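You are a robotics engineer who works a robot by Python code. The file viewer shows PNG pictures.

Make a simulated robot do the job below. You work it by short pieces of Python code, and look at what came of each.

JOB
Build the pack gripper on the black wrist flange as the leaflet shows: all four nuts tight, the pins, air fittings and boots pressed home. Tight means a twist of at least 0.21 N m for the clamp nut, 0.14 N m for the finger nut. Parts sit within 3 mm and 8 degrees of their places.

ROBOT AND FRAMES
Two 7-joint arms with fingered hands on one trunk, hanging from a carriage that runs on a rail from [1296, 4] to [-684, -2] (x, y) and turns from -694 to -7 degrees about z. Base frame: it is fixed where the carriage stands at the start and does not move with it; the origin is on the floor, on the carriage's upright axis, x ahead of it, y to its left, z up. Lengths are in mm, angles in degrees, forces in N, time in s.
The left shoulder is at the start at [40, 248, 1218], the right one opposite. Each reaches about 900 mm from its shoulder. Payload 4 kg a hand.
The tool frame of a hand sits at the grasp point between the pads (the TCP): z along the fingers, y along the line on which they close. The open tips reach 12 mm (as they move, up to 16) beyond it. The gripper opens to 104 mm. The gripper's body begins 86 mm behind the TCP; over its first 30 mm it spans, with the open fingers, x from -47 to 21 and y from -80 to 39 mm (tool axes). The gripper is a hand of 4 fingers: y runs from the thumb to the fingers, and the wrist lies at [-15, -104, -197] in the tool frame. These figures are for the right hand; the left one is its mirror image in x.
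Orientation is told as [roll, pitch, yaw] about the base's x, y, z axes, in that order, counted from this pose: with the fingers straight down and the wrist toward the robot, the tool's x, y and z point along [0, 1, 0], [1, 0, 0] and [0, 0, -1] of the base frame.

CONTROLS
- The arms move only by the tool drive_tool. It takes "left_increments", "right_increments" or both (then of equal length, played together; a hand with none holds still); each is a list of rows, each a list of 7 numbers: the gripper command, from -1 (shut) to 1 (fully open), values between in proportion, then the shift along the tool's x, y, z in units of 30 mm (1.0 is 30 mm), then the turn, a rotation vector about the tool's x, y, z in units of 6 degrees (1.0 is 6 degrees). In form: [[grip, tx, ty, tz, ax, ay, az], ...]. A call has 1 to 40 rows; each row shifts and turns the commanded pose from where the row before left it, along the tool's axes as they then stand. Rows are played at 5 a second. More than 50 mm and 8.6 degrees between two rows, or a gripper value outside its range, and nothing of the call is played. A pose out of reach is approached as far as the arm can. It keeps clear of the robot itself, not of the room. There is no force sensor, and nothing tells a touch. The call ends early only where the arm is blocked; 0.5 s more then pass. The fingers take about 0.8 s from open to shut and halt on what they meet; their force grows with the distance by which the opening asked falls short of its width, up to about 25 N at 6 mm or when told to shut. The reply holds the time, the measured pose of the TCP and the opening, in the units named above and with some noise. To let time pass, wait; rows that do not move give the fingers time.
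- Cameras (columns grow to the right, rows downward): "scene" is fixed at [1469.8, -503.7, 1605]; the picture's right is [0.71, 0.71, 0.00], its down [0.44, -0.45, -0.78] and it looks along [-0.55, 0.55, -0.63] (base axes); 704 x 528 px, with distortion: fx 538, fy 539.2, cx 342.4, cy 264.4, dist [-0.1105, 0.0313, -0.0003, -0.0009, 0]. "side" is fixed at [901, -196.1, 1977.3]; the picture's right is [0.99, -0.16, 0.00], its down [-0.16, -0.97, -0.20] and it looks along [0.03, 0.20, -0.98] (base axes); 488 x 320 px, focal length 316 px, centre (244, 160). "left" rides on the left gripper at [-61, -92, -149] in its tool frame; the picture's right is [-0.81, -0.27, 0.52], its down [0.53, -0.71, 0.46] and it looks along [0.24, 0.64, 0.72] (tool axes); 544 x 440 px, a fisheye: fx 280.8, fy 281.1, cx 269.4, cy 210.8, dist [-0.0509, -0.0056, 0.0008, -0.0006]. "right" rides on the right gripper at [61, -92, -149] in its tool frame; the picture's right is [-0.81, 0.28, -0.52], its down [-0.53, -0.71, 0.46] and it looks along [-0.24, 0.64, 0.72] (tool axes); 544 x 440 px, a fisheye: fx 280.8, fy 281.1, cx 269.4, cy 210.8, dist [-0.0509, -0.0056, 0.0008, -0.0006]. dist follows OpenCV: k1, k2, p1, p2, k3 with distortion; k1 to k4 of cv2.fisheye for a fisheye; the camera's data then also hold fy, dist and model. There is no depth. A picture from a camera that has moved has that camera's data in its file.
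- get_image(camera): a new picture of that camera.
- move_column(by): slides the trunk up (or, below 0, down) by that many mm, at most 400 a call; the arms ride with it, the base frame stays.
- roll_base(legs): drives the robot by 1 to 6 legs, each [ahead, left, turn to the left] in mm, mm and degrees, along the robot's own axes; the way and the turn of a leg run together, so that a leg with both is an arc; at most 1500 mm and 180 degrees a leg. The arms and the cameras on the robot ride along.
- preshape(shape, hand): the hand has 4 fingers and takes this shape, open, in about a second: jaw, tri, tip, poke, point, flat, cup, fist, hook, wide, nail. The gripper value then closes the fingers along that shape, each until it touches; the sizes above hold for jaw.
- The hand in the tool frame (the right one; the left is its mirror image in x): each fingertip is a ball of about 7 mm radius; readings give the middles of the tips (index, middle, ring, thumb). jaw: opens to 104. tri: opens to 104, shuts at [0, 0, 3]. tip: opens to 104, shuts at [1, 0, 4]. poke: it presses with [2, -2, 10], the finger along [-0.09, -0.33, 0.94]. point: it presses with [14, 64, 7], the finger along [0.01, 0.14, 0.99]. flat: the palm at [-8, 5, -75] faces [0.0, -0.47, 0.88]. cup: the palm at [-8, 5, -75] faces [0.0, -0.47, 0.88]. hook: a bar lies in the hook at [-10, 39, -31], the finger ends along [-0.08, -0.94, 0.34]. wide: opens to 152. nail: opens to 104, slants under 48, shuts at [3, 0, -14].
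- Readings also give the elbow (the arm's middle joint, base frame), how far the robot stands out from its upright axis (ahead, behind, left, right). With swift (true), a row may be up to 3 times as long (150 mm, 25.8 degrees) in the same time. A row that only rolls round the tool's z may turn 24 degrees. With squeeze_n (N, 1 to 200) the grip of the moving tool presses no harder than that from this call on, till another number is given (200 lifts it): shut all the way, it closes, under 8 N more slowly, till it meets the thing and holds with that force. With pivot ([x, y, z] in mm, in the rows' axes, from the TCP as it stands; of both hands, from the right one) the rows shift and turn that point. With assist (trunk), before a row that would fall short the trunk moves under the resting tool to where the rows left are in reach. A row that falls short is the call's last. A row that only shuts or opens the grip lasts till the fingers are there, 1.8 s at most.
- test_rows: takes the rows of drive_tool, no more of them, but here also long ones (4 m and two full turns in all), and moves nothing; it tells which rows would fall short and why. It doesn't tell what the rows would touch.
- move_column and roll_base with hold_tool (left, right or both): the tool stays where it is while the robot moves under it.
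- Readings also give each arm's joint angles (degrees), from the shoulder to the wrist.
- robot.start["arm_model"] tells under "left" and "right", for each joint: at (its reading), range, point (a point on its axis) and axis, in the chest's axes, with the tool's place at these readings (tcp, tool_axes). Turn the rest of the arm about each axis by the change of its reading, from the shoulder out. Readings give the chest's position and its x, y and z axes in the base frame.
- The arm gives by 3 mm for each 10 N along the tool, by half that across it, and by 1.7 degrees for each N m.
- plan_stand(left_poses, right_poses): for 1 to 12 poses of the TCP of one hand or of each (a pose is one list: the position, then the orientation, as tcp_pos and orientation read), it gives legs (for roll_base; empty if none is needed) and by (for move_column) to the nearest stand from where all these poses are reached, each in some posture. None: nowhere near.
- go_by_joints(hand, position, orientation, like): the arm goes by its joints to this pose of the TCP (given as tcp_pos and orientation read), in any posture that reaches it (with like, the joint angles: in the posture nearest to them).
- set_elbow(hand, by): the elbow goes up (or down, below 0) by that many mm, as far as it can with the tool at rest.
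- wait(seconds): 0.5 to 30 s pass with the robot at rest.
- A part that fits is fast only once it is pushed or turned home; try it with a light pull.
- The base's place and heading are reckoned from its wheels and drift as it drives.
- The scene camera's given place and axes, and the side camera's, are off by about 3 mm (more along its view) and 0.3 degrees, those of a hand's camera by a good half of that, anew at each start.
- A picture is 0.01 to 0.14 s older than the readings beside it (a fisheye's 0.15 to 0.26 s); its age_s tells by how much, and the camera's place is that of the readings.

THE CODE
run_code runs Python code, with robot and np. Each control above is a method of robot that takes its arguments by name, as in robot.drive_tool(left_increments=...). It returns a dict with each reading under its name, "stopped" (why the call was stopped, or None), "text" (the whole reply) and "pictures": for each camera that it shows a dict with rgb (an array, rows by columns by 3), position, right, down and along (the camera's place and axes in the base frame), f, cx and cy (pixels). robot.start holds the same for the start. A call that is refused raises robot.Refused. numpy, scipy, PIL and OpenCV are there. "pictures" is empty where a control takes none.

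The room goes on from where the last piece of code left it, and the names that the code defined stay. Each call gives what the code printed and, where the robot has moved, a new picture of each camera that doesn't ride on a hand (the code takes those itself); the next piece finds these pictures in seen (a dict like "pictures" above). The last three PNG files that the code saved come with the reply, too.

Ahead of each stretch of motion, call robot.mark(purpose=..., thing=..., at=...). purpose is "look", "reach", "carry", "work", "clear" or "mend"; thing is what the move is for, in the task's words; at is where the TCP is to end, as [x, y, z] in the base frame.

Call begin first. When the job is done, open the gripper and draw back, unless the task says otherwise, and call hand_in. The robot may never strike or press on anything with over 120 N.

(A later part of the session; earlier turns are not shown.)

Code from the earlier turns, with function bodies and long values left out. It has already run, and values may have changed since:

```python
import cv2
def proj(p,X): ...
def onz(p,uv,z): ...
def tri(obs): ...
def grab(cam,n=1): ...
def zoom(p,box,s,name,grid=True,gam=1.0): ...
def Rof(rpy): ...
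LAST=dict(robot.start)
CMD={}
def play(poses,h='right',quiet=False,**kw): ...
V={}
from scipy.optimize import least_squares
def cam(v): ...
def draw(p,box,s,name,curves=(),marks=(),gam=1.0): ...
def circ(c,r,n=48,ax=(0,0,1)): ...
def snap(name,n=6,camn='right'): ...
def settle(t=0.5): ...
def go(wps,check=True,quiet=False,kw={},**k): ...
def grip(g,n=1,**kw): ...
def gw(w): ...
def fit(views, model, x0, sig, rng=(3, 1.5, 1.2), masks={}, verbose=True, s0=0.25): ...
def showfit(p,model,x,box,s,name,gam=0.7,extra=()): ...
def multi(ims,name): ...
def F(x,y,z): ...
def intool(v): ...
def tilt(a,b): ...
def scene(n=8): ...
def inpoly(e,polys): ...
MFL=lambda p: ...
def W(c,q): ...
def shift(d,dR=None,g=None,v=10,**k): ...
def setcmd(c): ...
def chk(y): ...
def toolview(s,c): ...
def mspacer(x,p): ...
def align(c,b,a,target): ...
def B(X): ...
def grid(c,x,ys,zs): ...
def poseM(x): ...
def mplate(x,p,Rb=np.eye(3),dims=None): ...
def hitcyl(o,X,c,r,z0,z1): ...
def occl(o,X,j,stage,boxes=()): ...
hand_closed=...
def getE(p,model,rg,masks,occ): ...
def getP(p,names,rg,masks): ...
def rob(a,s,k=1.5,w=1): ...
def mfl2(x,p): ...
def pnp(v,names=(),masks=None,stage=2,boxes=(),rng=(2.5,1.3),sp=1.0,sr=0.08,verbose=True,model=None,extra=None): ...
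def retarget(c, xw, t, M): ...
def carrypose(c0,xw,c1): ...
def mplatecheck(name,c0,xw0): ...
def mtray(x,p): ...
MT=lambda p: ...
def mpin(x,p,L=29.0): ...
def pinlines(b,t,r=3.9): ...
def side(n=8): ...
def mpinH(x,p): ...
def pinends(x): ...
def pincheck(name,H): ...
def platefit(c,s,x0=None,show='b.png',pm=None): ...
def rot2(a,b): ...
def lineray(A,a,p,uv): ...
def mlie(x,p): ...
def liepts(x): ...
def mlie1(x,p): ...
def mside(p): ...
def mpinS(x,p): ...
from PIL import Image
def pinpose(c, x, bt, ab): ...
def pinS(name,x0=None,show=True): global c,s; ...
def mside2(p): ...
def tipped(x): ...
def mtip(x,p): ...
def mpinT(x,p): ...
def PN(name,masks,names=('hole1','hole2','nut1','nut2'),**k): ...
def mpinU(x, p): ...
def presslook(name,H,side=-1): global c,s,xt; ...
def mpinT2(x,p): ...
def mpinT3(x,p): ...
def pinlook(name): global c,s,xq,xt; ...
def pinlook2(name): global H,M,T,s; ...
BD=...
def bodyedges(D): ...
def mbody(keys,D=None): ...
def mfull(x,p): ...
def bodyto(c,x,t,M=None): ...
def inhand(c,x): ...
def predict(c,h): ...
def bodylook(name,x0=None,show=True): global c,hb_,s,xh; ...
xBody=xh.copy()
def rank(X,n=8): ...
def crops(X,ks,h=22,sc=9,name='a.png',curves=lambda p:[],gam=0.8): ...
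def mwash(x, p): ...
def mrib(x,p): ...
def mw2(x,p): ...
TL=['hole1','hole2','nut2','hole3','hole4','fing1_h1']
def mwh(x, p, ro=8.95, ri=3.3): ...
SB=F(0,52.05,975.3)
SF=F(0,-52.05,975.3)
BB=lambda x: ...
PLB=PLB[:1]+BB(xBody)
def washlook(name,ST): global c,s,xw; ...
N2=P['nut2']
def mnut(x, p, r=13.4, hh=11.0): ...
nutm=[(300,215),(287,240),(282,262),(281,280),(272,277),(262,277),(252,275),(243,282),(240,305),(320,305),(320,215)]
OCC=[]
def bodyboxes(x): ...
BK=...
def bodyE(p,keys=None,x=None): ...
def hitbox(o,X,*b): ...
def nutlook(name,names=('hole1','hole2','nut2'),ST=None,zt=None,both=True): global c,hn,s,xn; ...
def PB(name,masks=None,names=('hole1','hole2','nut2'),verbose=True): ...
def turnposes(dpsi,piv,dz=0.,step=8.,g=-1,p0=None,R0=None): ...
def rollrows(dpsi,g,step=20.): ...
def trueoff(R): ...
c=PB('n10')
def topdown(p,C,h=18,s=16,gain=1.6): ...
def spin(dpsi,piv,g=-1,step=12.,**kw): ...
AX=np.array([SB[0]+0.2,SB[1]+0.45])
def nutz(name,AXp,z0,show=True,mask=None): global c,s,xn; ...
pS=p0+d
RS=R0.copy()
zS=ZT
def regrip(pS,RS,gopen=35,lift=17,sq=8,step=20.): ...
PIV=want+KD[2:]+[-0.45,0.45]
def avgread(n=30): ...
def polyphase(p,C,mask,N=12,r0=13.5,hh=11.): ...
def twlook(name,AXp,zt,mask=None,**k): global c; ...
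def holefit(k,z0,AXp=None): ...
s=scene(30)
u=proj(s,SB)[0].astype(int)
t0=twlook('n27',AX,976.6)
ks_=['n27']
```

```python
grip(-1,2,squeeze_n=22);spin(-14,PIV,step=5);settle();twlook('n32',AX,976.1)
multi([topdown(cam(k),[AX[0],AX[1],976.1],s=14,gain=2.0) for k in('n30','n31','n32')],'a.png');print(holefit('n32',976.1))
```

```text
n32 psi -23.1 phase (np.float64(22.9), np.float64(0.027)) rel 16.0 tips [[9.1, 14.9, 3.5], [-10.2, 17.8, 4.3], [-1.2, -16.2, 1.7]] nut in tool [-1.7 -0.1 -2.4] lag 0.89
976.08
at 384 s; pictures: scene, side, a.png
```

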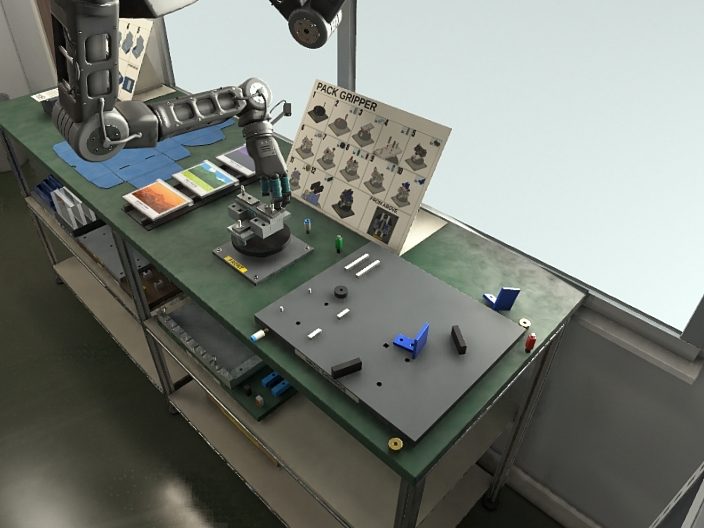

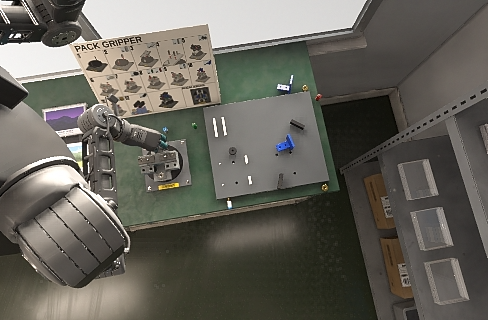

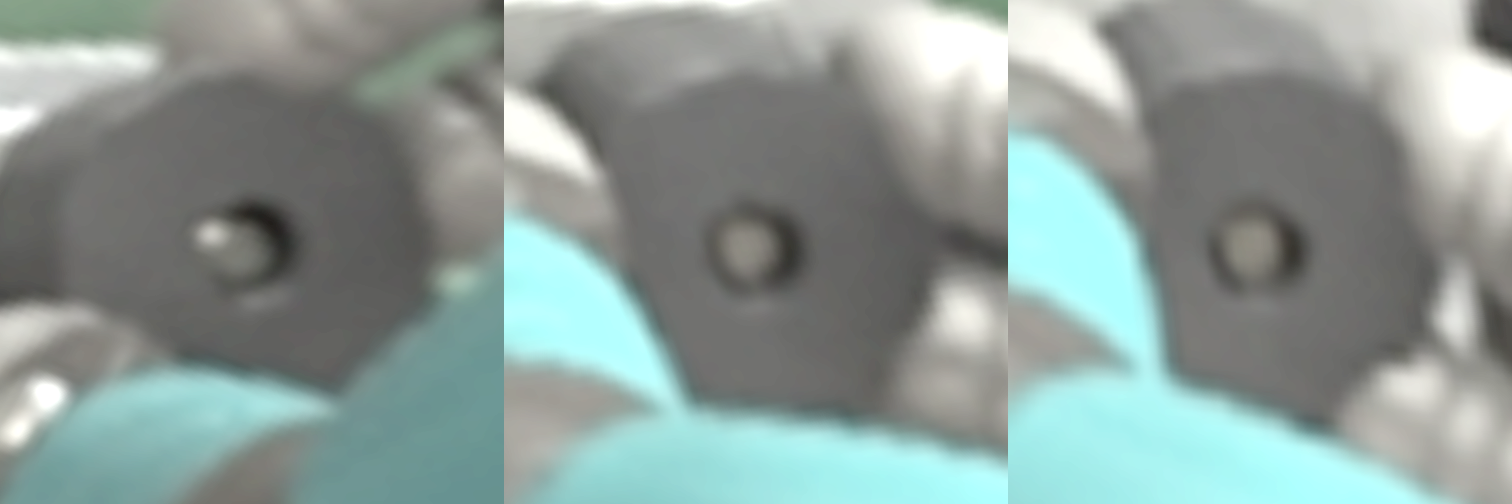

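```python
p0,R0,_=CMD['right']
robot.mark(purpose='clear',thing='clamp nut',at=[float(p0[0]),float(p0[1]),1000.])
play([(p0,R0,gw(29)),(p0,R0,gw(35)),(p0+[0,0,4],R0,gw(36)),(p0+[0,0,14],R0,gw(36))],quiet=True,squeeze_n=8);settle()
twlook('n33',AX,976.1,mask=[(300,215),(287,240),(282,262),(281,283),(262,284),(245,286),(240,305),(320,305),(320,215)]);print(holefit('n33',976.1))
xb_=fit([c],mbody(BK),xBody,[1,1,1,2,2,1],masks={0:[hand_closed]},rng=(2,1.2))
setcmd(c);Rv=Rof([0,0,90]);pg=np.array([N2[0],N2[1],893.2])-Rv@[0,-0.3,0]
robot.mark(purpose='reach',thing='clamp nut',at=[float(v) for v in pg])
go([(np.array([675,118,1012.]),Rof([0,0,-15]),gw(37)),(np.array([770,115,1010.]),Rof([0,0,30]),gw(38)),(pg+[-15,6,45],Rof([0,0,84]),gw(38)),(pg+[0,0,18],Rv,gw(38))],v=30,w=8,quiet=True);settle()
snap('m1',8);s=scene(12);c=pnp('m1',TL,masks=[hand_closed],boxes=PLB,extra=MT,model=lambda p:[],rng=(4,2.5,1.3),sp=2);print(c['R'].T@(N2-c['tcp']))
xn=np.array([*N2,0,0.]);showfit(c,mnut,xn,(205,205,315,315),8,'a.png',0.6);
```

```text
n33 psi -23.6 phase (np.float64(21.8), np.float64(0.021)) rel 15.4 tips [[7.9, 24.5, 4.4], [-8.1, 24.9, 3.9], [-0.6, -24.8, 3.0]] nut in tool [-0.7 -0.5 11.1] lag 0.33
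976.51
fit [660.66  55.51 950.76   1.42   0.07   0.76] sd [0.14 0.39 0.45 0.29 0.36 0.19] n [7, 0, 5, 3, 2, 4, 0, 0, 0, 0, 19, 0, 12, 0, 4, 0, 2, 14, 6, 0, 2, 1, 0, 0, 12, 0] med|r| [0.34, None, 0.12, 0.35, 0.54, 0.01, None, None, None, None, 0.08, None, 0.12, None, 0.27, None, 0.53, 0.15, 0.17, None, 0.09, 0.63, None, None, 0.26, None]
m1 dv [-0.65  0.67 -0.31 -0.06  0.06 -0.02] sd [0.07 0.11 0.15] edges 57 0.06 pts {'hole1': (0.4, -0.0), 'hole2': (0.0, -0.2), 'hole3': (-0.1, -0.1), 'hole4': (-0.2, 0.2), 'fing1_h1': (0.2, 0.3)} tcp [900.15  67.7  911.24] rpy [ 0.32  0.11 89.56]
[-3.14 -2.35 16.99]
at 391 s; pictures: scene, side, a.png
```

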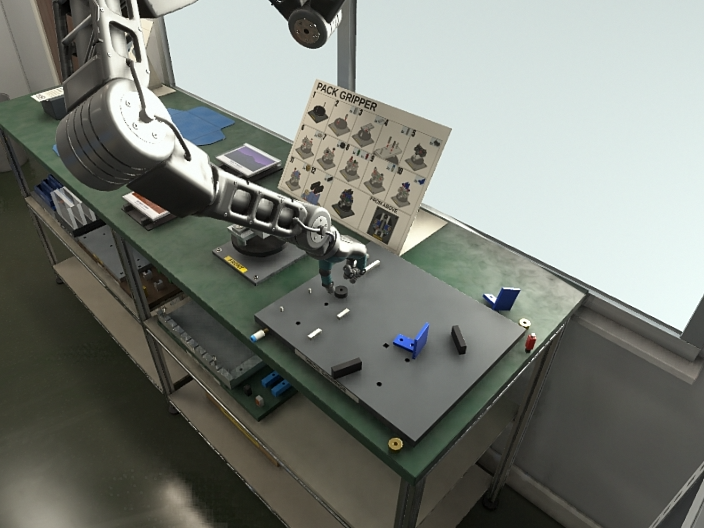

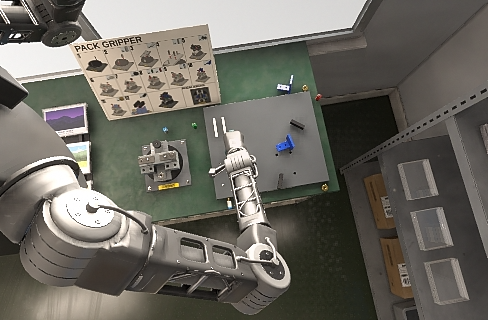

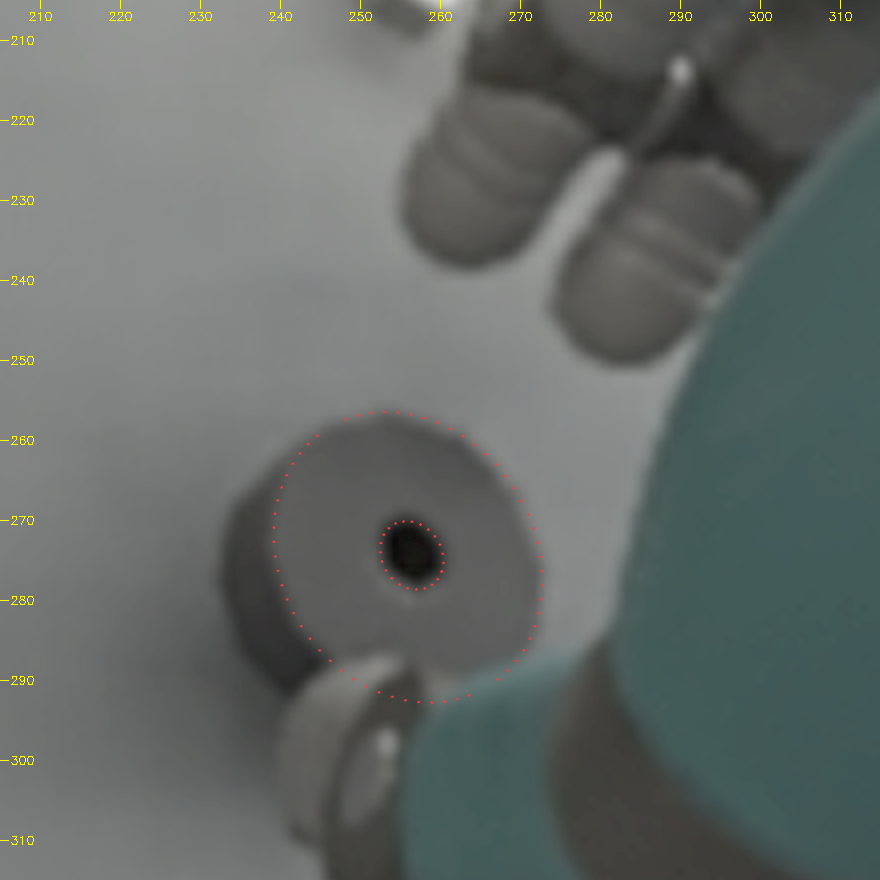

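```python
setcmd(c);pg=np.array([N2[0],N2[1],893.0])-Rv@[0,-0.3,0]
go([(pg+[0,0,11],Rv,gw(38)),(pg,Rv,gw(36))],v=6,quiet=True)
play([(pg,Rv,gw(30)),(pg,Rv,-1)],quiet=True,squeeze_n=8)
robot.mark(purpose='carry',thing='clamp nut',at=[float(SF[0]),float(SF[1]),980.])
hn=(np.array([-0.3,-0.8,-1.4]),np.array([0,0,-1.]));nb=hn[0]-16.1*hn[1];ph=SF+[0,0,4.5]-Rv@nb
go([(pg+[0,0,22],Rv,-1)],v=9,quiet=True)
go([(np.array([860,30,965.]),Rv,-1),(np.array([770,-35,1003.]),Rv,-1),(np.array([690,-30,1003.]),Rv,-1),(ph+[4,-8,4],Rv,-1),(ph,Rv,-1)],v=26,quiet=True);settle()
TL.remove('nut2');PB.__defaults__=(None,('hole1','hole2'),True)
PLB=PLB+[(np.array([AX[0],AX[1],969.]),np.eye(3),(14,14,8))];OCC.append(([0,52,18],(13,13,8)))
nutlook('m2',names=('hole1','hole2'),ST=SF)
```

```text
m2 dv [0.6  0.03 0.05 0.02 0.11 0.1 ] sd [0.07 0.14 0.18] edges 286 0.15 pts {'hole1': (0.1, -0.0), 'hole2': (0.1, -0.2)} tcp [661.75   2.48 994.69] rpy [ 0.34  0.05 90.13]
fit [661.04   0.94 995.86   0.69  -0.05] sd [0.13 0.2  0.27 0.87 1.06] n [24, 15, 14, 11, 9, 12] med|r| [0.13, 0.15, 0.18, 0.23, 0.21, 0.03]
in tool (array([ 0.71, -1.54, -1.16]), array([ 0.01, -0.01, -1.  ])) tips [[7.9, 17.2, 3.5], [-8.4, 15.9, 5.1], [-0.4, -19.8, 2.7]] give [ 1.38 -1.91  0.19]
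bottom-stud [ 0.39 -2.46  4.46] top [ 0.37 -2.65 20.56]
at 398 s; pictures: scene, side, a.png
```

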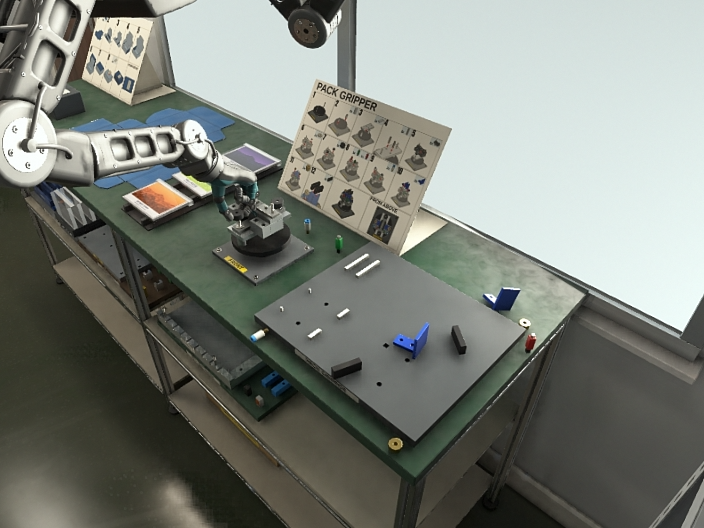

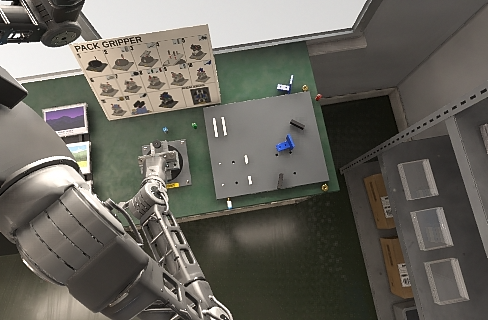

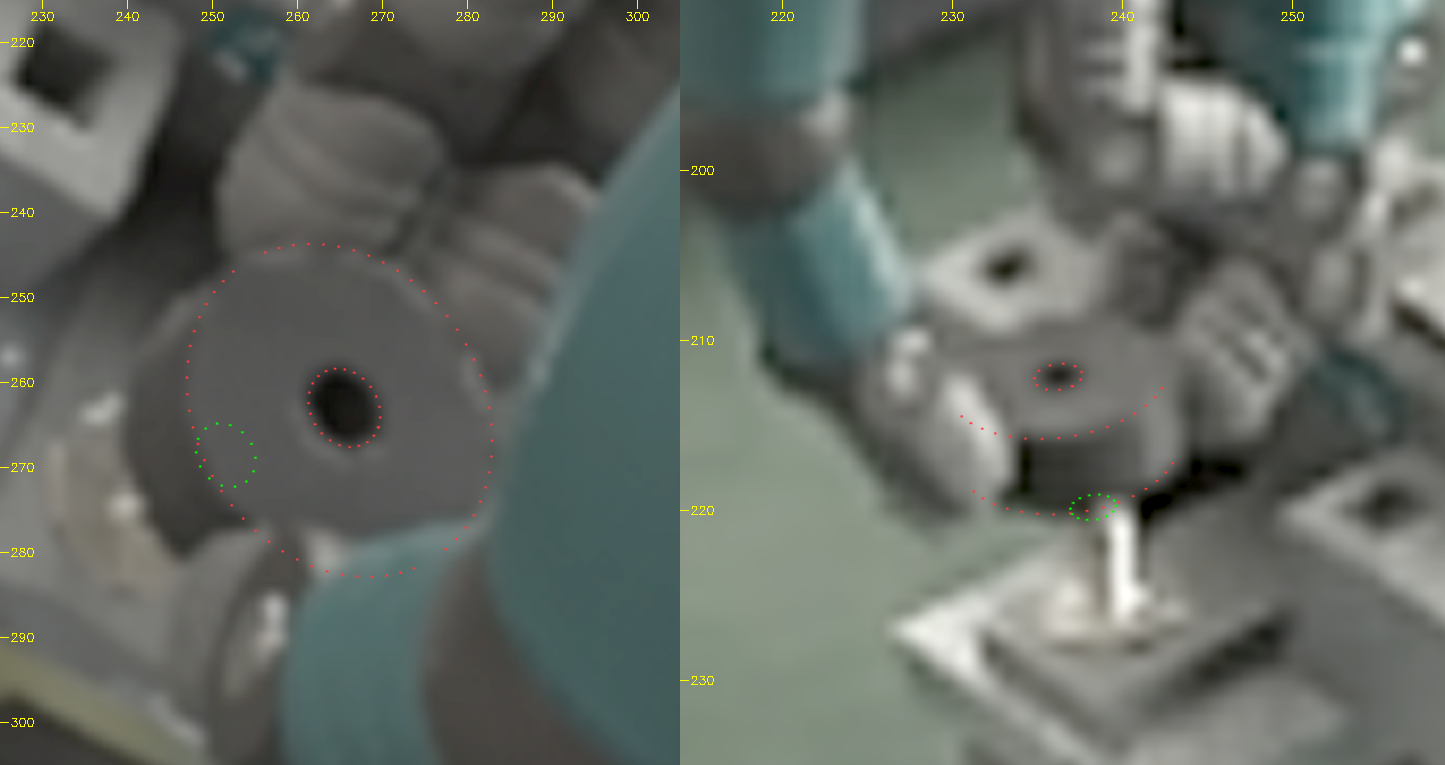

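```python
s=scene(30);q1=toolview(s,cam('n3'));q2=toolview(s,c)
zoom(s,(215,185,270,235),20,'a.png',gam=0.7)
print('midDIP',tri([(q1,(275.6,274.5)),(q2,(253.3,206.3))]))
print('ringPIP',tri([(q1,(270.2,270)),(q2,(252,201.3))]))
print('thumbIP',tri([(q1,(246.6,273.6)),(q2,(227.5,210.7))]))
for y in(30,35,40):
    print(y,proj(s,np.array([W(c,[-9,y,z]) for z in(0,-10,-20)])))
Image.fromarray(V['m2']['rgb']).resize((1088,880),Image.LANCZOS).save('b.png')
```

```text
midDIP (array([-19.16,  29.36,  -9.43]), [array([-0.1, -0.4]), array([0.3, 0.4])])
ringPIP (array([-34.19,  16.67, -35.08]), [array([0. , 0.1]), array([-0., -0.])])
thumbIP (array([ -9.74, -27.47, -20.63]), [array([-0.1, -0.4]), array([0.3, 0.4])])
30 [[251.24 208.51]
 [250.78 204.47]
 [250.31 200.38]]
35 [[253.13 207.59]
 [252.68 203.55]
 [252.23 199.46]]
40 [[255.02 206.66]
 [254.58 202.63]
 [254.14 198.55]]
at 398 s; pictures: a.png, b.png
```

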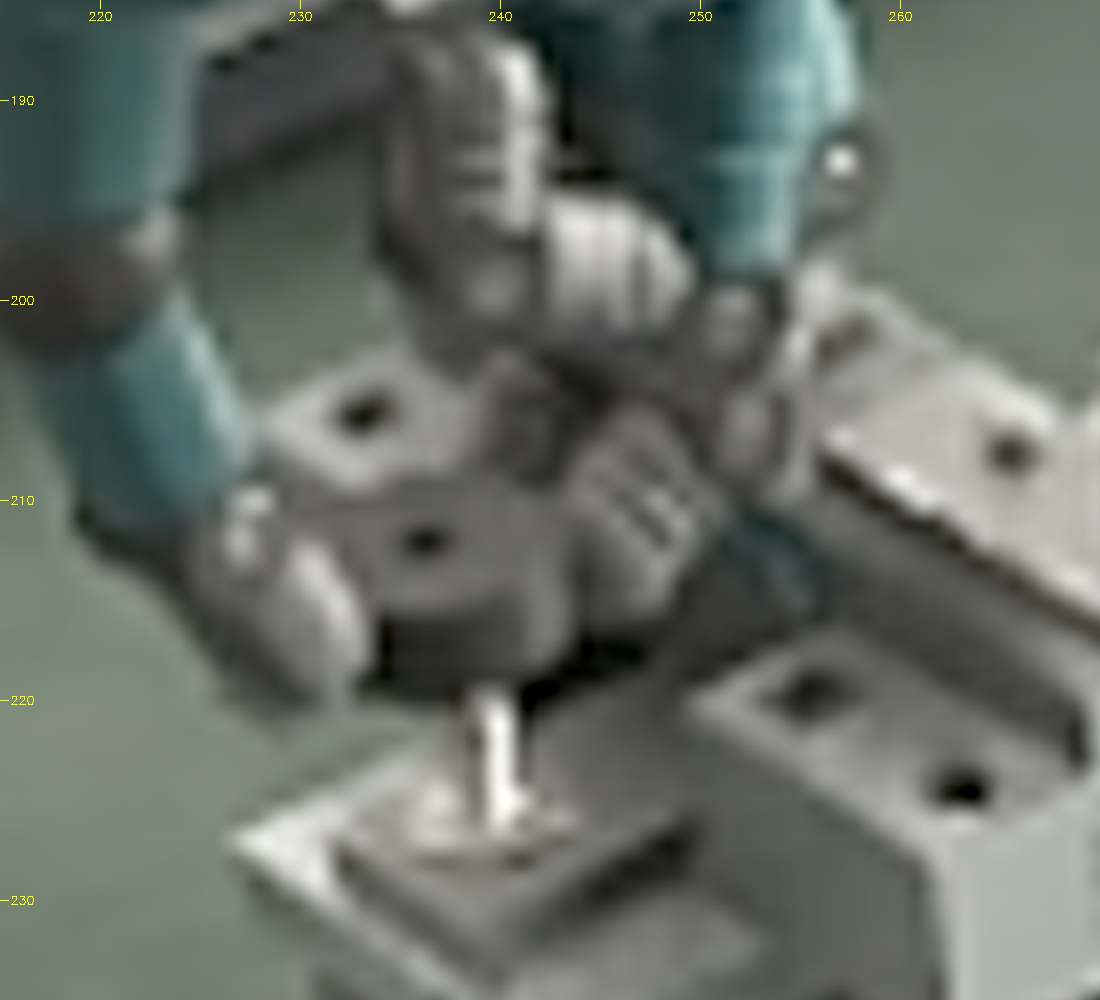

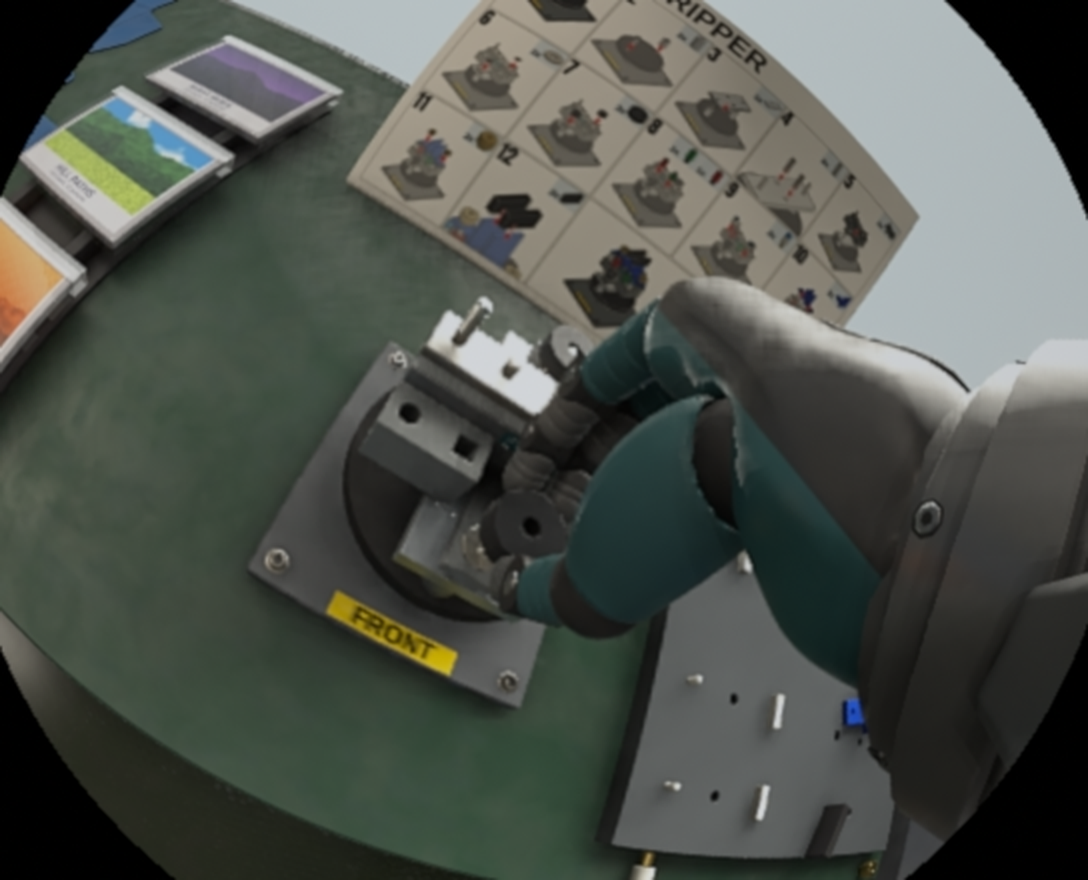

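```python
p0,R0,_=CMD['right'];play([(p0+[-0.2,1.6,-0.7],R0,-1),(p0+[-0.3,2.7,-2.2],R0,-1)],quiet=True);settle();nutlook('m3',names=('hole1','hole2'),ST=SF)
```

```text
m3 dv [ 0.21 -0.15 -0.46  0.    0.08  0.08] sd [0.08 0.14 0.18] edges 279 0.17 pts {'hole1': (0.1, -0.1), 'hole2': (-0.0, -0.2)} tcp [660.75   4.67 992.58] rpy [ 0.3   0.01 90.14]
fit [660.     3.07 993.89   0.88  -0.3 ] sd [0.13 0.2  0.27 0.87 1.09] n [24, 14, 14, 12, 9, 12] med|r| [0.09, 0.17, 0.28, 0.24, 0.2, 0.1]
in tool (array([ 0.76, -1.6 , -1.31]), array([ 0.01, -0.02, -1.  ])) tips [[7.9, 17.2, 3.5], [-8.4, 15.9, 5.1], [-0.4, -19.8, 2.7]] give [ 0.68 -2.43  0.28]
bottom-stud [-0.59 -0.28  2.49] top [-0.67 -0.53 18.59]
at 400 s; pictures: scene, side, a.png
```

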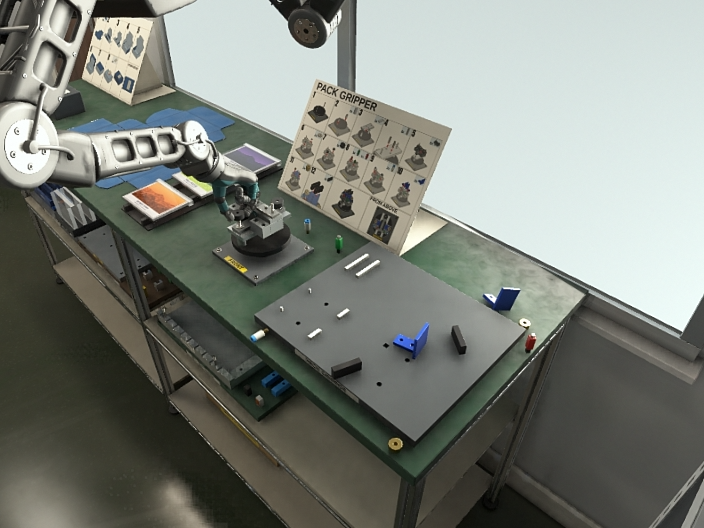

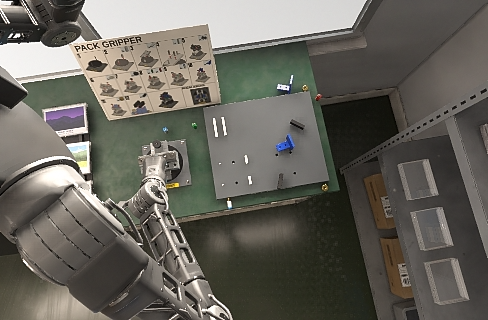

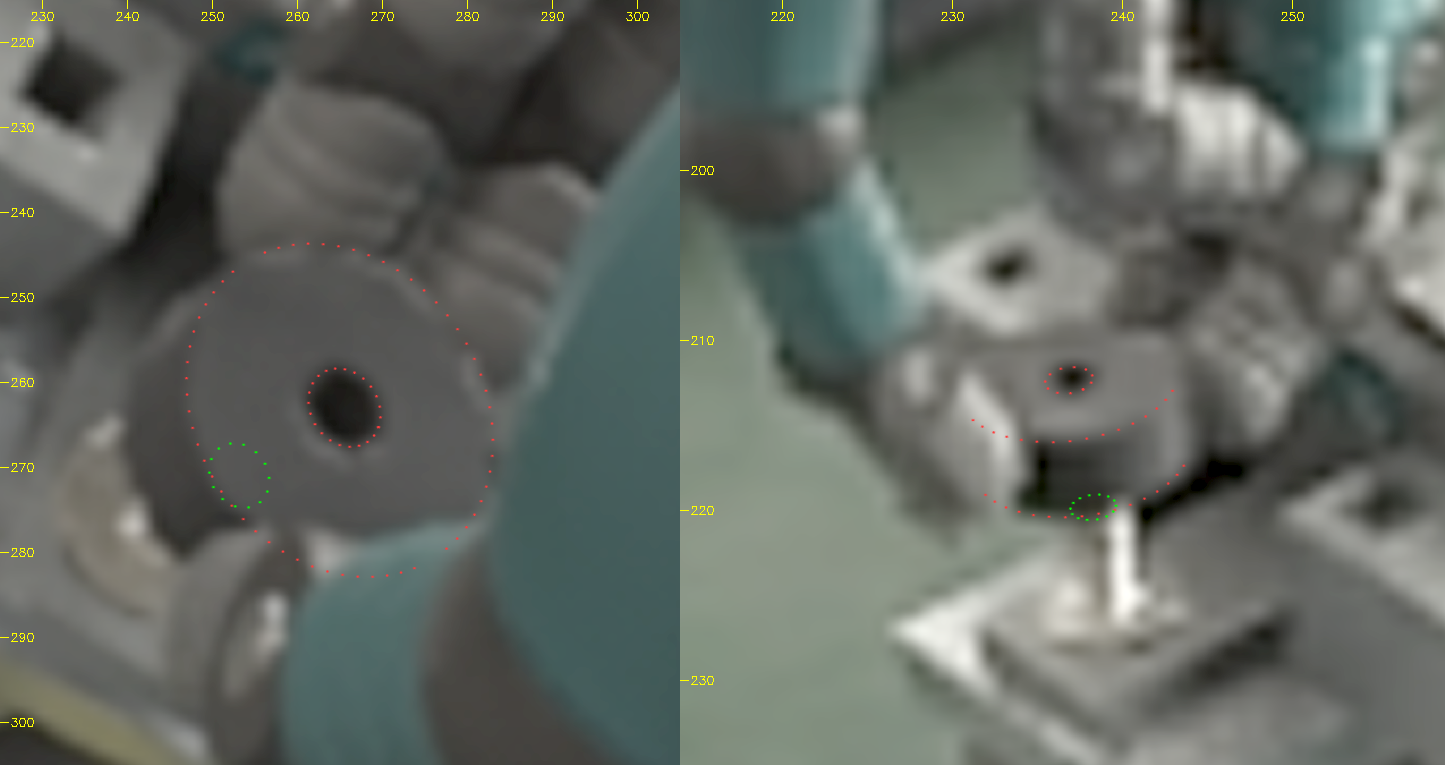

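```python
p0,R0,_=CMD['right'];d=np.array([0.6,0.45,0]);play([(p0+d+[0,0,-h],R0,-1) for h in(0.5,2.5,4.5,6.3,7.6)],quiet=True);settle();nutlook('m4',names=('hole1','hole2'),ST=SF)
```

```text
m4 dv [-1.65  1.54 -1.16 -0.05  0.08  0.1 ] sd [0.07 0.14 0.18] edges 270 0.17 pts {'hole1': (0.0, -0.2), 'hole2': (-0.1, -0.2)} tcp [662.46   6.14 986.02] rpy [ 0.26 -0.06 90.11]
fit [660.96   4.74 986.06   2.    -1.22] sd [0.25 0.36 0.39 1.4  1.68] n [2, 10, 9, 9, 12, 11] med|r| [0.47, 0.73, 0.41, 0.51, 0.38, 0.4]
in tool (array([ 1.5 , -1.4 , -0.03]), array([ 0.03, -0.03, -1.  ])) tips [[8.2, 11.5, 2.8], [-8.6, 13.0, 4.1], [0.2, -12.8, 2.3]] give [ 1.8  -1.4   1.32]
bottom-stud [ 0.64  1.71 -5.33] top [ 0.3   1.14 10.76]
at 401 s; pictures: scene, side, a.png
```

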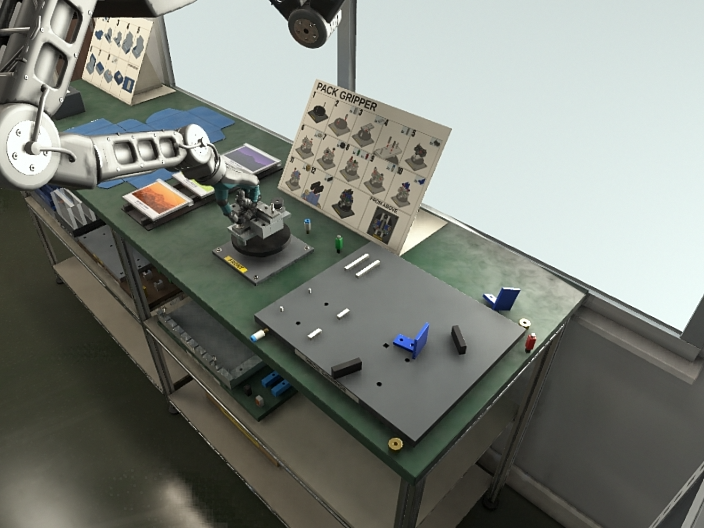

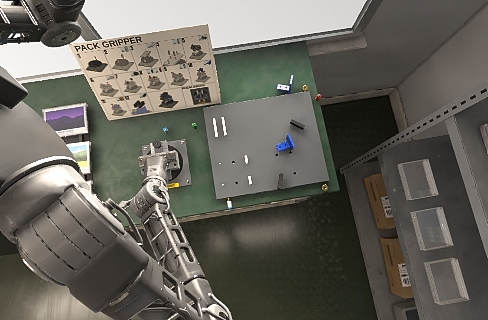

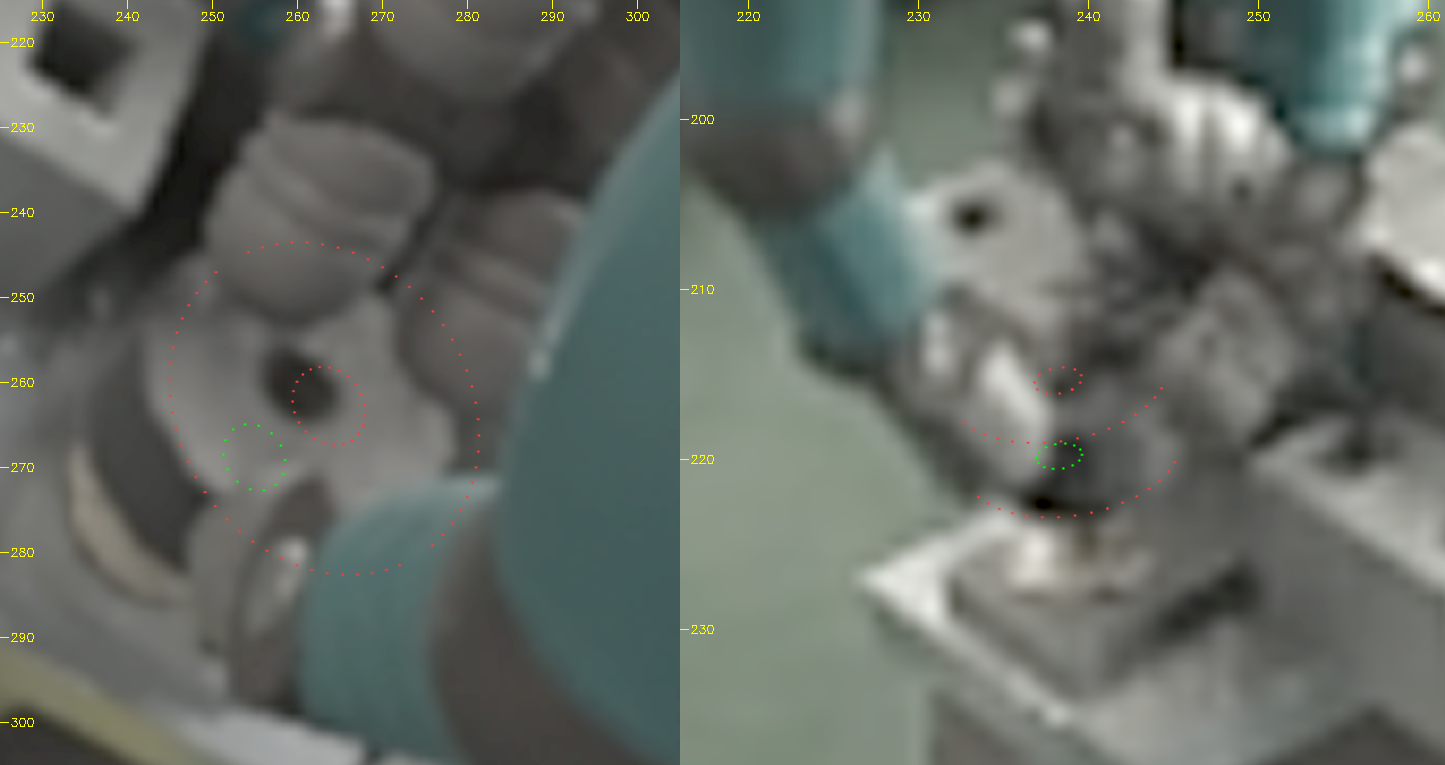

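```python
s=scene(30);sd_=side(10);snap('m4b',16);c=PB('m4b')
multi([zoom(c,(225,230,290,295),13,'a.png',gam=0.6),zoom(s,(222,203,257,238),24,'a.png',gam=0.6)],'a.png')
for z in(980.6,983,986,989): print(z,onz(c,(260.4,260.3),z)-SF)
```

```text
m4b dv [-1.65  1.53 -1.14 -0.05  0.09  0.1 ] sd [0.07 0.14 0.18] edges 269 0.17 pts {'hole1': (0.1, -0.2), 'hole2': (-0.1, -0.2)} tcp [662.46   6.13 986.05] rpy [ 0.27 -0.06 90.11]
980.6 [-0.33  4.84  5.3 ]
983 [-1.23  3.36  7.7 ]
986 [-2.37  1.51 10.7 ]
989 [-3.5  -0.34 13.7 ]
at 401 s; pictures: a.png
```

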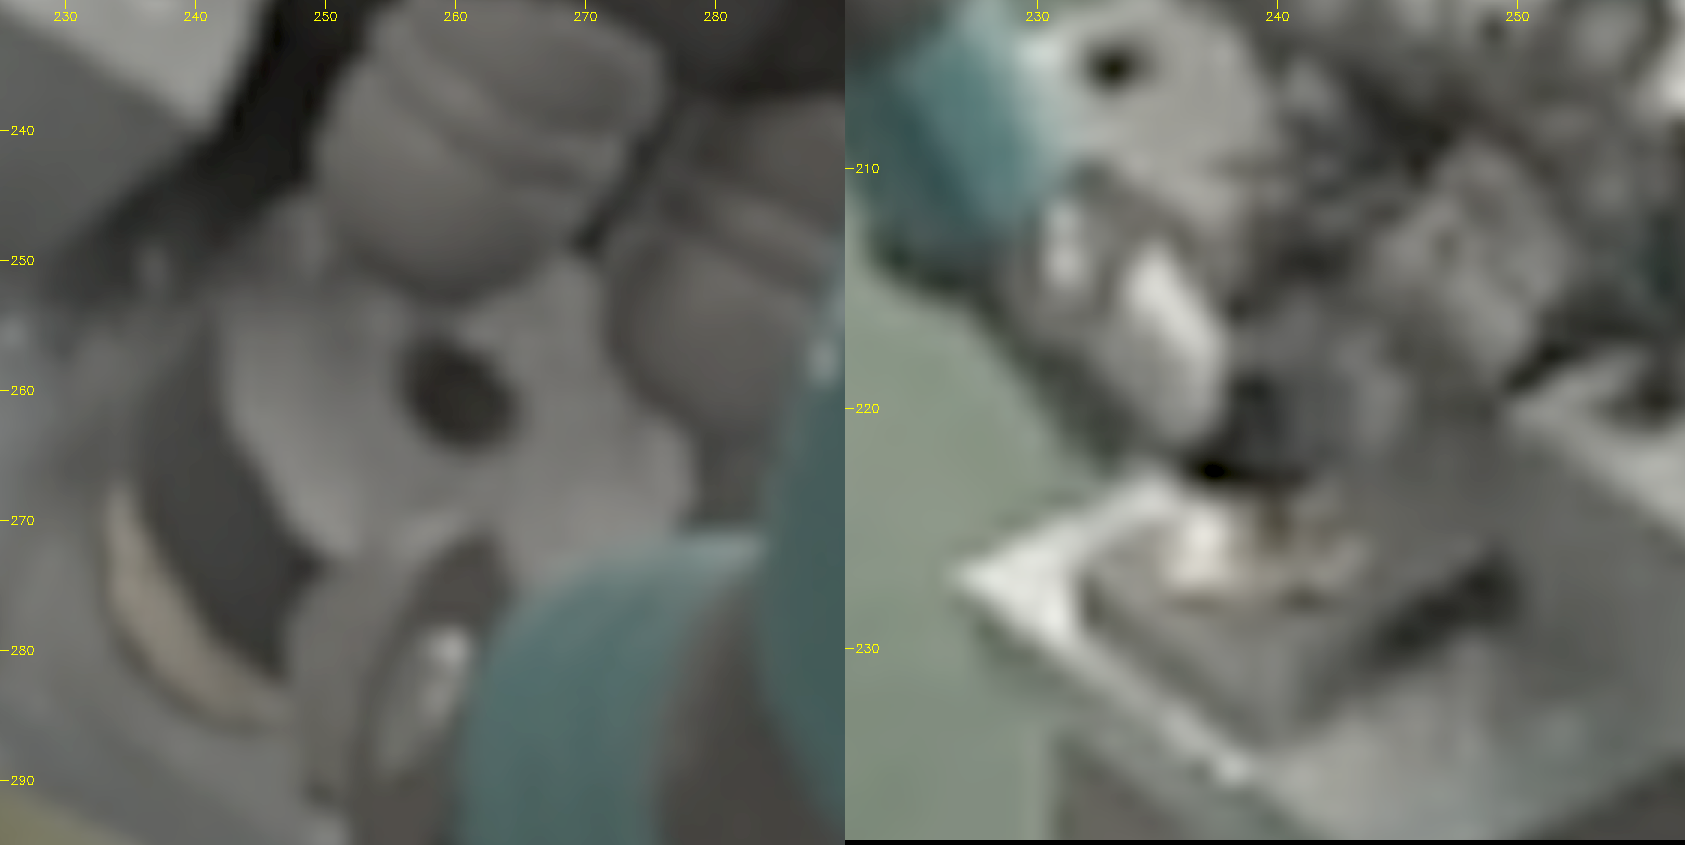

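```python
hp_top=np.array([(241.8,253),(242,259),(243.8,264),(247,269),(250,272),(278.3,266),(277,263),(277.5,269.5),(244,247),(247.5,244.5)])
hp_bot=np.array([(235.3,266),(236,270),(238.5,275),(242,279),(246,282),(236.3,259)])
sp_bot=np.array([(237,223.4),(240,223.3),(242.5,222.4),(244.3,221.2)])
def d2c(p,pts,C,M,r):
    u=proj(p,C+(circ(np.zeros(3),r,360))@M.T);return np.array([np.min(np.linalg.norm(u-q,axis=1)) for q in pts])
def res(x):
    M=tilt(x[3],x[4]);t=x[:3];n=M[:,2]
    return np.r_[2*(proj(c,t)[0]-[260.3,260.3]),d2c(c,hp_top,t,M,13.5),d2c(c,hp_bot,t-10.5*n,M,13.5),2*d2c(s,sp_bot,t-10.5*n,M,13.5)]
for z0 in(981,984,987):
    r=least_squares(res,[*onz(c,(260.3,260.3),z0),-18,0],diff_step=1e-4,x_scale=[1,1,1,3,3]);x=r.x;n=tilt(x[3],x[4])[:,2];print(x,r.cost,'top',x[:3]-SF,'bottom',x[:3]-16*n-SF)
xq=x;M=tilt(x[3],x[4]);cv=[x[:3]+circ(np.zeros(3),13.5,40)@M.T,(x[:3]-10.5*n+circ(np.zeros(3),13.5,40)@M.T,(0,255,0)),(x[:3]-16*n+circ(np.zeros(3),5.5,20)@M.T,(0,255,255)),(circ(SF,2.8,14),(255,255,0))]
multi([draw(c,(225,230,290,295),13,'a.png',cv,gam=0.6),draw(s,(222,203,257,238),24,'a.png',cv,gam=0.6)],'a.png')
print([W(c,q)-SF for q in np.array(LAST['right_fingertips'])[[0,1,3]]])
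```

```text
[659.18   6.58 983.39  -9.24  -3.58] 1.625314889596768 top [-1.49  2.98  8.09] bottom [-0.49  0.42 -7.67]
[659.18   6.57 983.39  -9.22  -3.56] 1.625045663994863 top [-1.49  2.98  8.09] bottom [-0.5   0.42 -7.67]
[659.2    6.61 983.29  -9.99  -4.36] 1.6549306402223607 top [-1.47  3.02  7.99] bottom [-0.26  0.24 -7.72]
[array([-6.44, 14.02,  8.  ]), array([10.35, 15.56,  6.62]), array([  1.61, -10.26,   8.43])]
at 401 s; pictures: a.png
```

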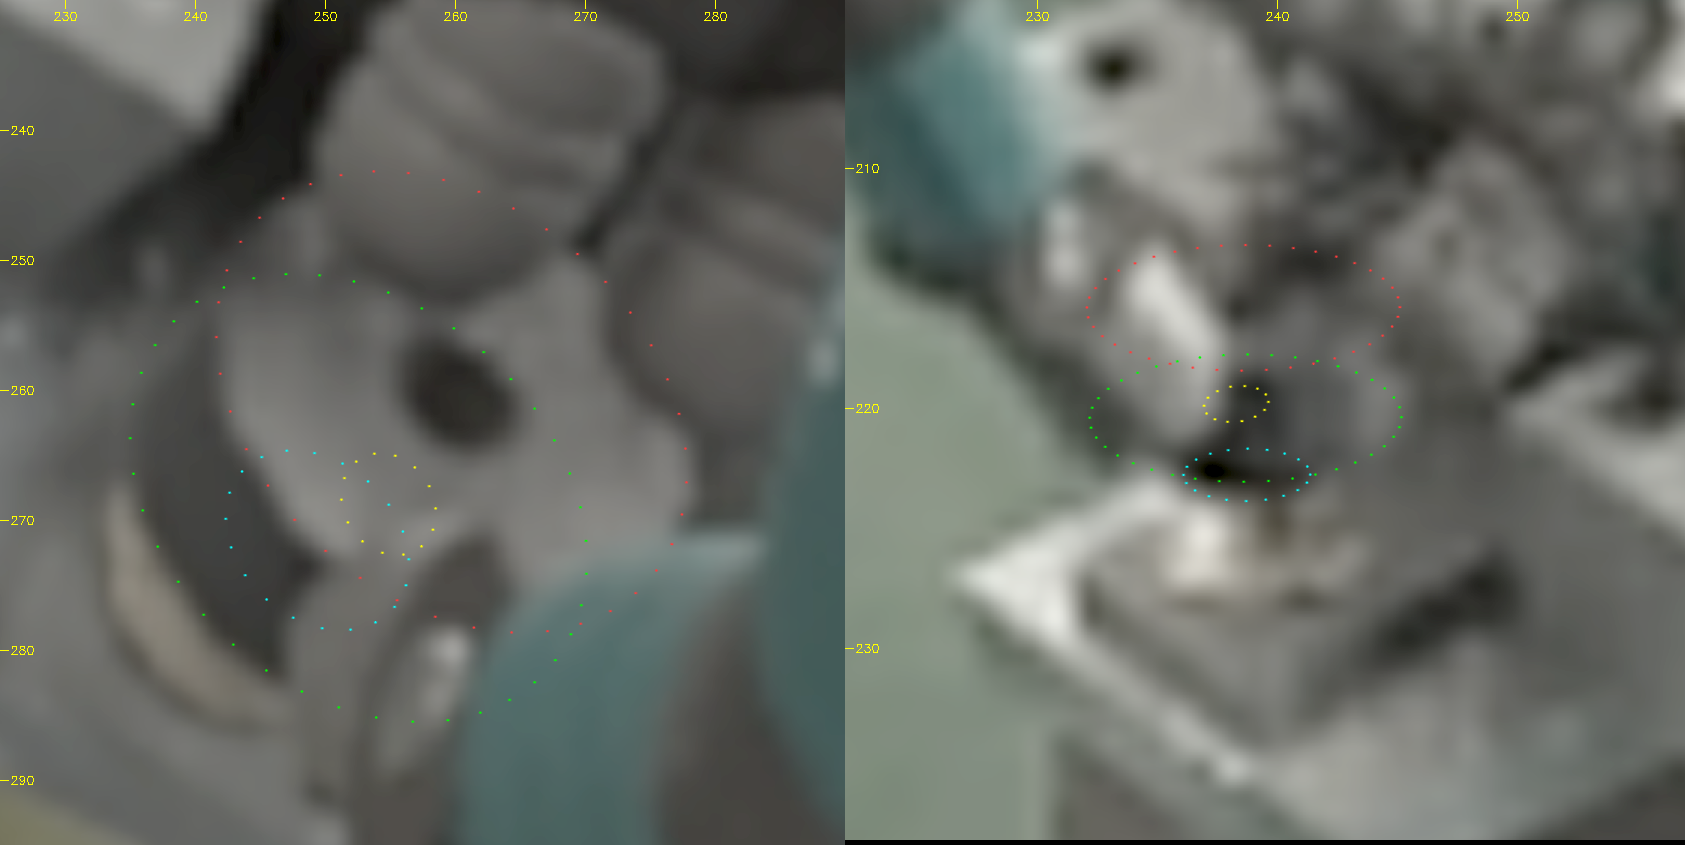

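```python
p0,R0,_=CMD['right']
robot.mark(purpose='clear',thing='clamp nut',at=[float(p0[0]),float(p0[1]),1010.])
play([(p0+[0,-0.5,1],R0,gw(22)),(p0+[0,-1.5,4],R0,gw(26)),(p0+[0,-2,10],R0,gw(28)),(p0+[0,-2,17],R0,gw(30))],quiet=True);settle()
snap('m5',12);s=scene(20);c=PB('m5')
opm=[(300,200),(287,240),(282,262),(281,283),(262,284),(245,283),(238,305),(320,305),(320,200)]
xn=fit([c,s],mnut,[SF[0],SF[1],981.5,0,0],[1.5,1.5,2,5,5],masks={0:[opm]},rng=(4,2,1.2));print(xn[:3]-SF)
multi([showfit(c,mnut,xn,(215,225,295,305),10,'a.png',0.6),showfit(s,mnut,xn,(222,203,257,238),23,'a.png',0.6)],'a.png')
```

```text
m5 dv [ 0.05  0.79 -0.67 -0.02  0.02  0.06] sd [0.08 0.15 0.19] edges 287 0.17 pts {'hole1': (0.1, -0.1), 'hole2': (-0.0, -0.2)} tcp [ 661.58    3.49 1001.41] rpy [ 0.31  0.09 90.14]
fit [660.89   4.33 980.58   2.43  -0.07] sd [0.12 0.2  0.3  0.89 1.16] n [24, 27, 18, 14, 13, 12] med|r| [0.21, 0.2, 0.16, 0.09, 0.08, 0.17]
[0.22 0.74 5.28]
at 403 s; pictures: scene, side, a.png
```

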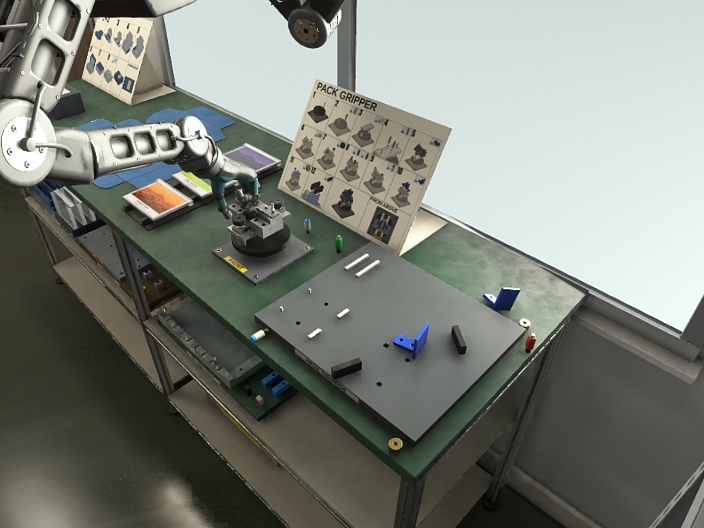

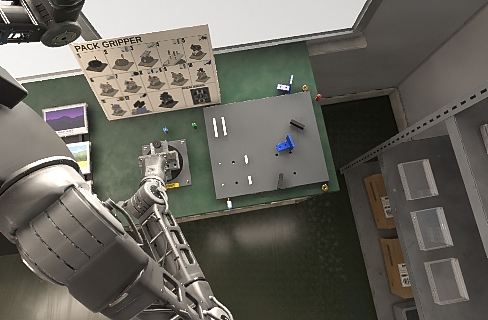

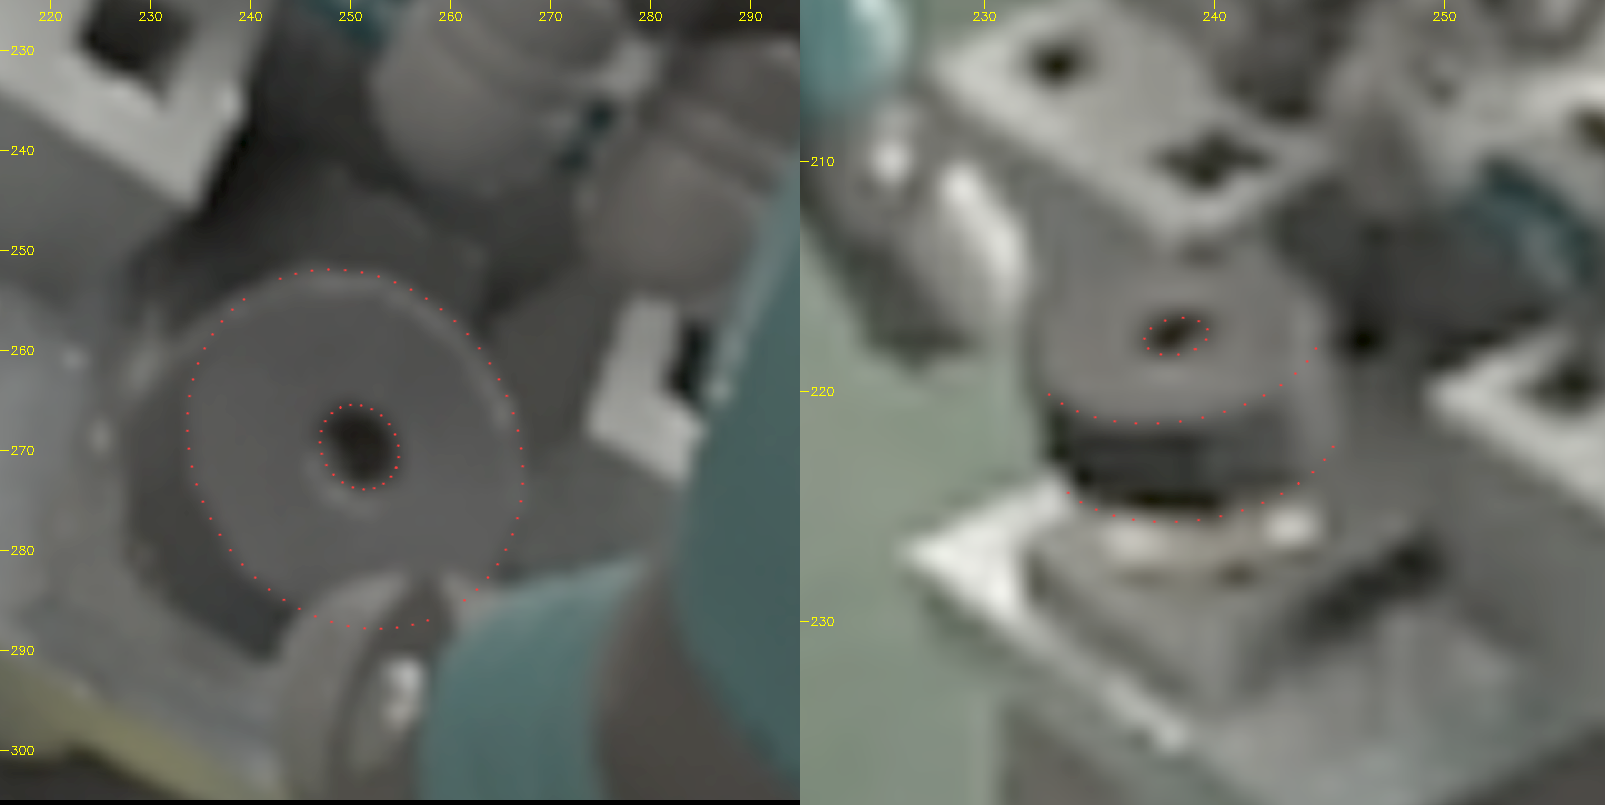

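```python
p=grab('right',8);s=scene(8)
Image.fromarray(cv2.resize(p['rgb'],None,fx=2,fy=2,interpolation=cv2.INTER_CUBIC)).save('a.png')
u=proj(s,np.array([660.5,55,960]))[0].astype(int)
zoom(s,(u[0]-70,u[1]-70,u[0]+70,u[1]+50),7,'b.png',gam=0.7)
Image.fromarray(cv2.resize(s['rgb'],None,fx=1.6,fy=1.6,interpolation=cv2.INTER_CUBIC)).save('c.png')
print(BD)
```

```text
{'tw': np.float64(13.062883045833166), 'ty': np.float64(64.25305714435878), 'tt': np.float64(8.012798970074883), 'hx': np.float64(60.12326060331399), 'hy': np.float64(16.409138651073203), 'hz': np.float64(34.649967038830475), 'bx': np.float64(17.91157727562622), 'by': np.float64(37.959571037244764), 'bz': np.float64(25.981705139201026), 'hole': 52.0, 'rx': np.float64(51.14403406513714), 'ry': np.float64(27.757788948928443), 'sx': np.float64(27.02584334371713), 'jz': np.float64(40.972655772922344), 'jy': np.float64(10.165143418842638), 'jx0': np.float64(7.873858159262316), 'jx1': np.float64(60.12799168132795), 'sz': 64.5, 'stx': 50.0, 'px': 28.0, 'pz': 48.5}
at 403 s; pictures: a.png, b.png, c.png
```

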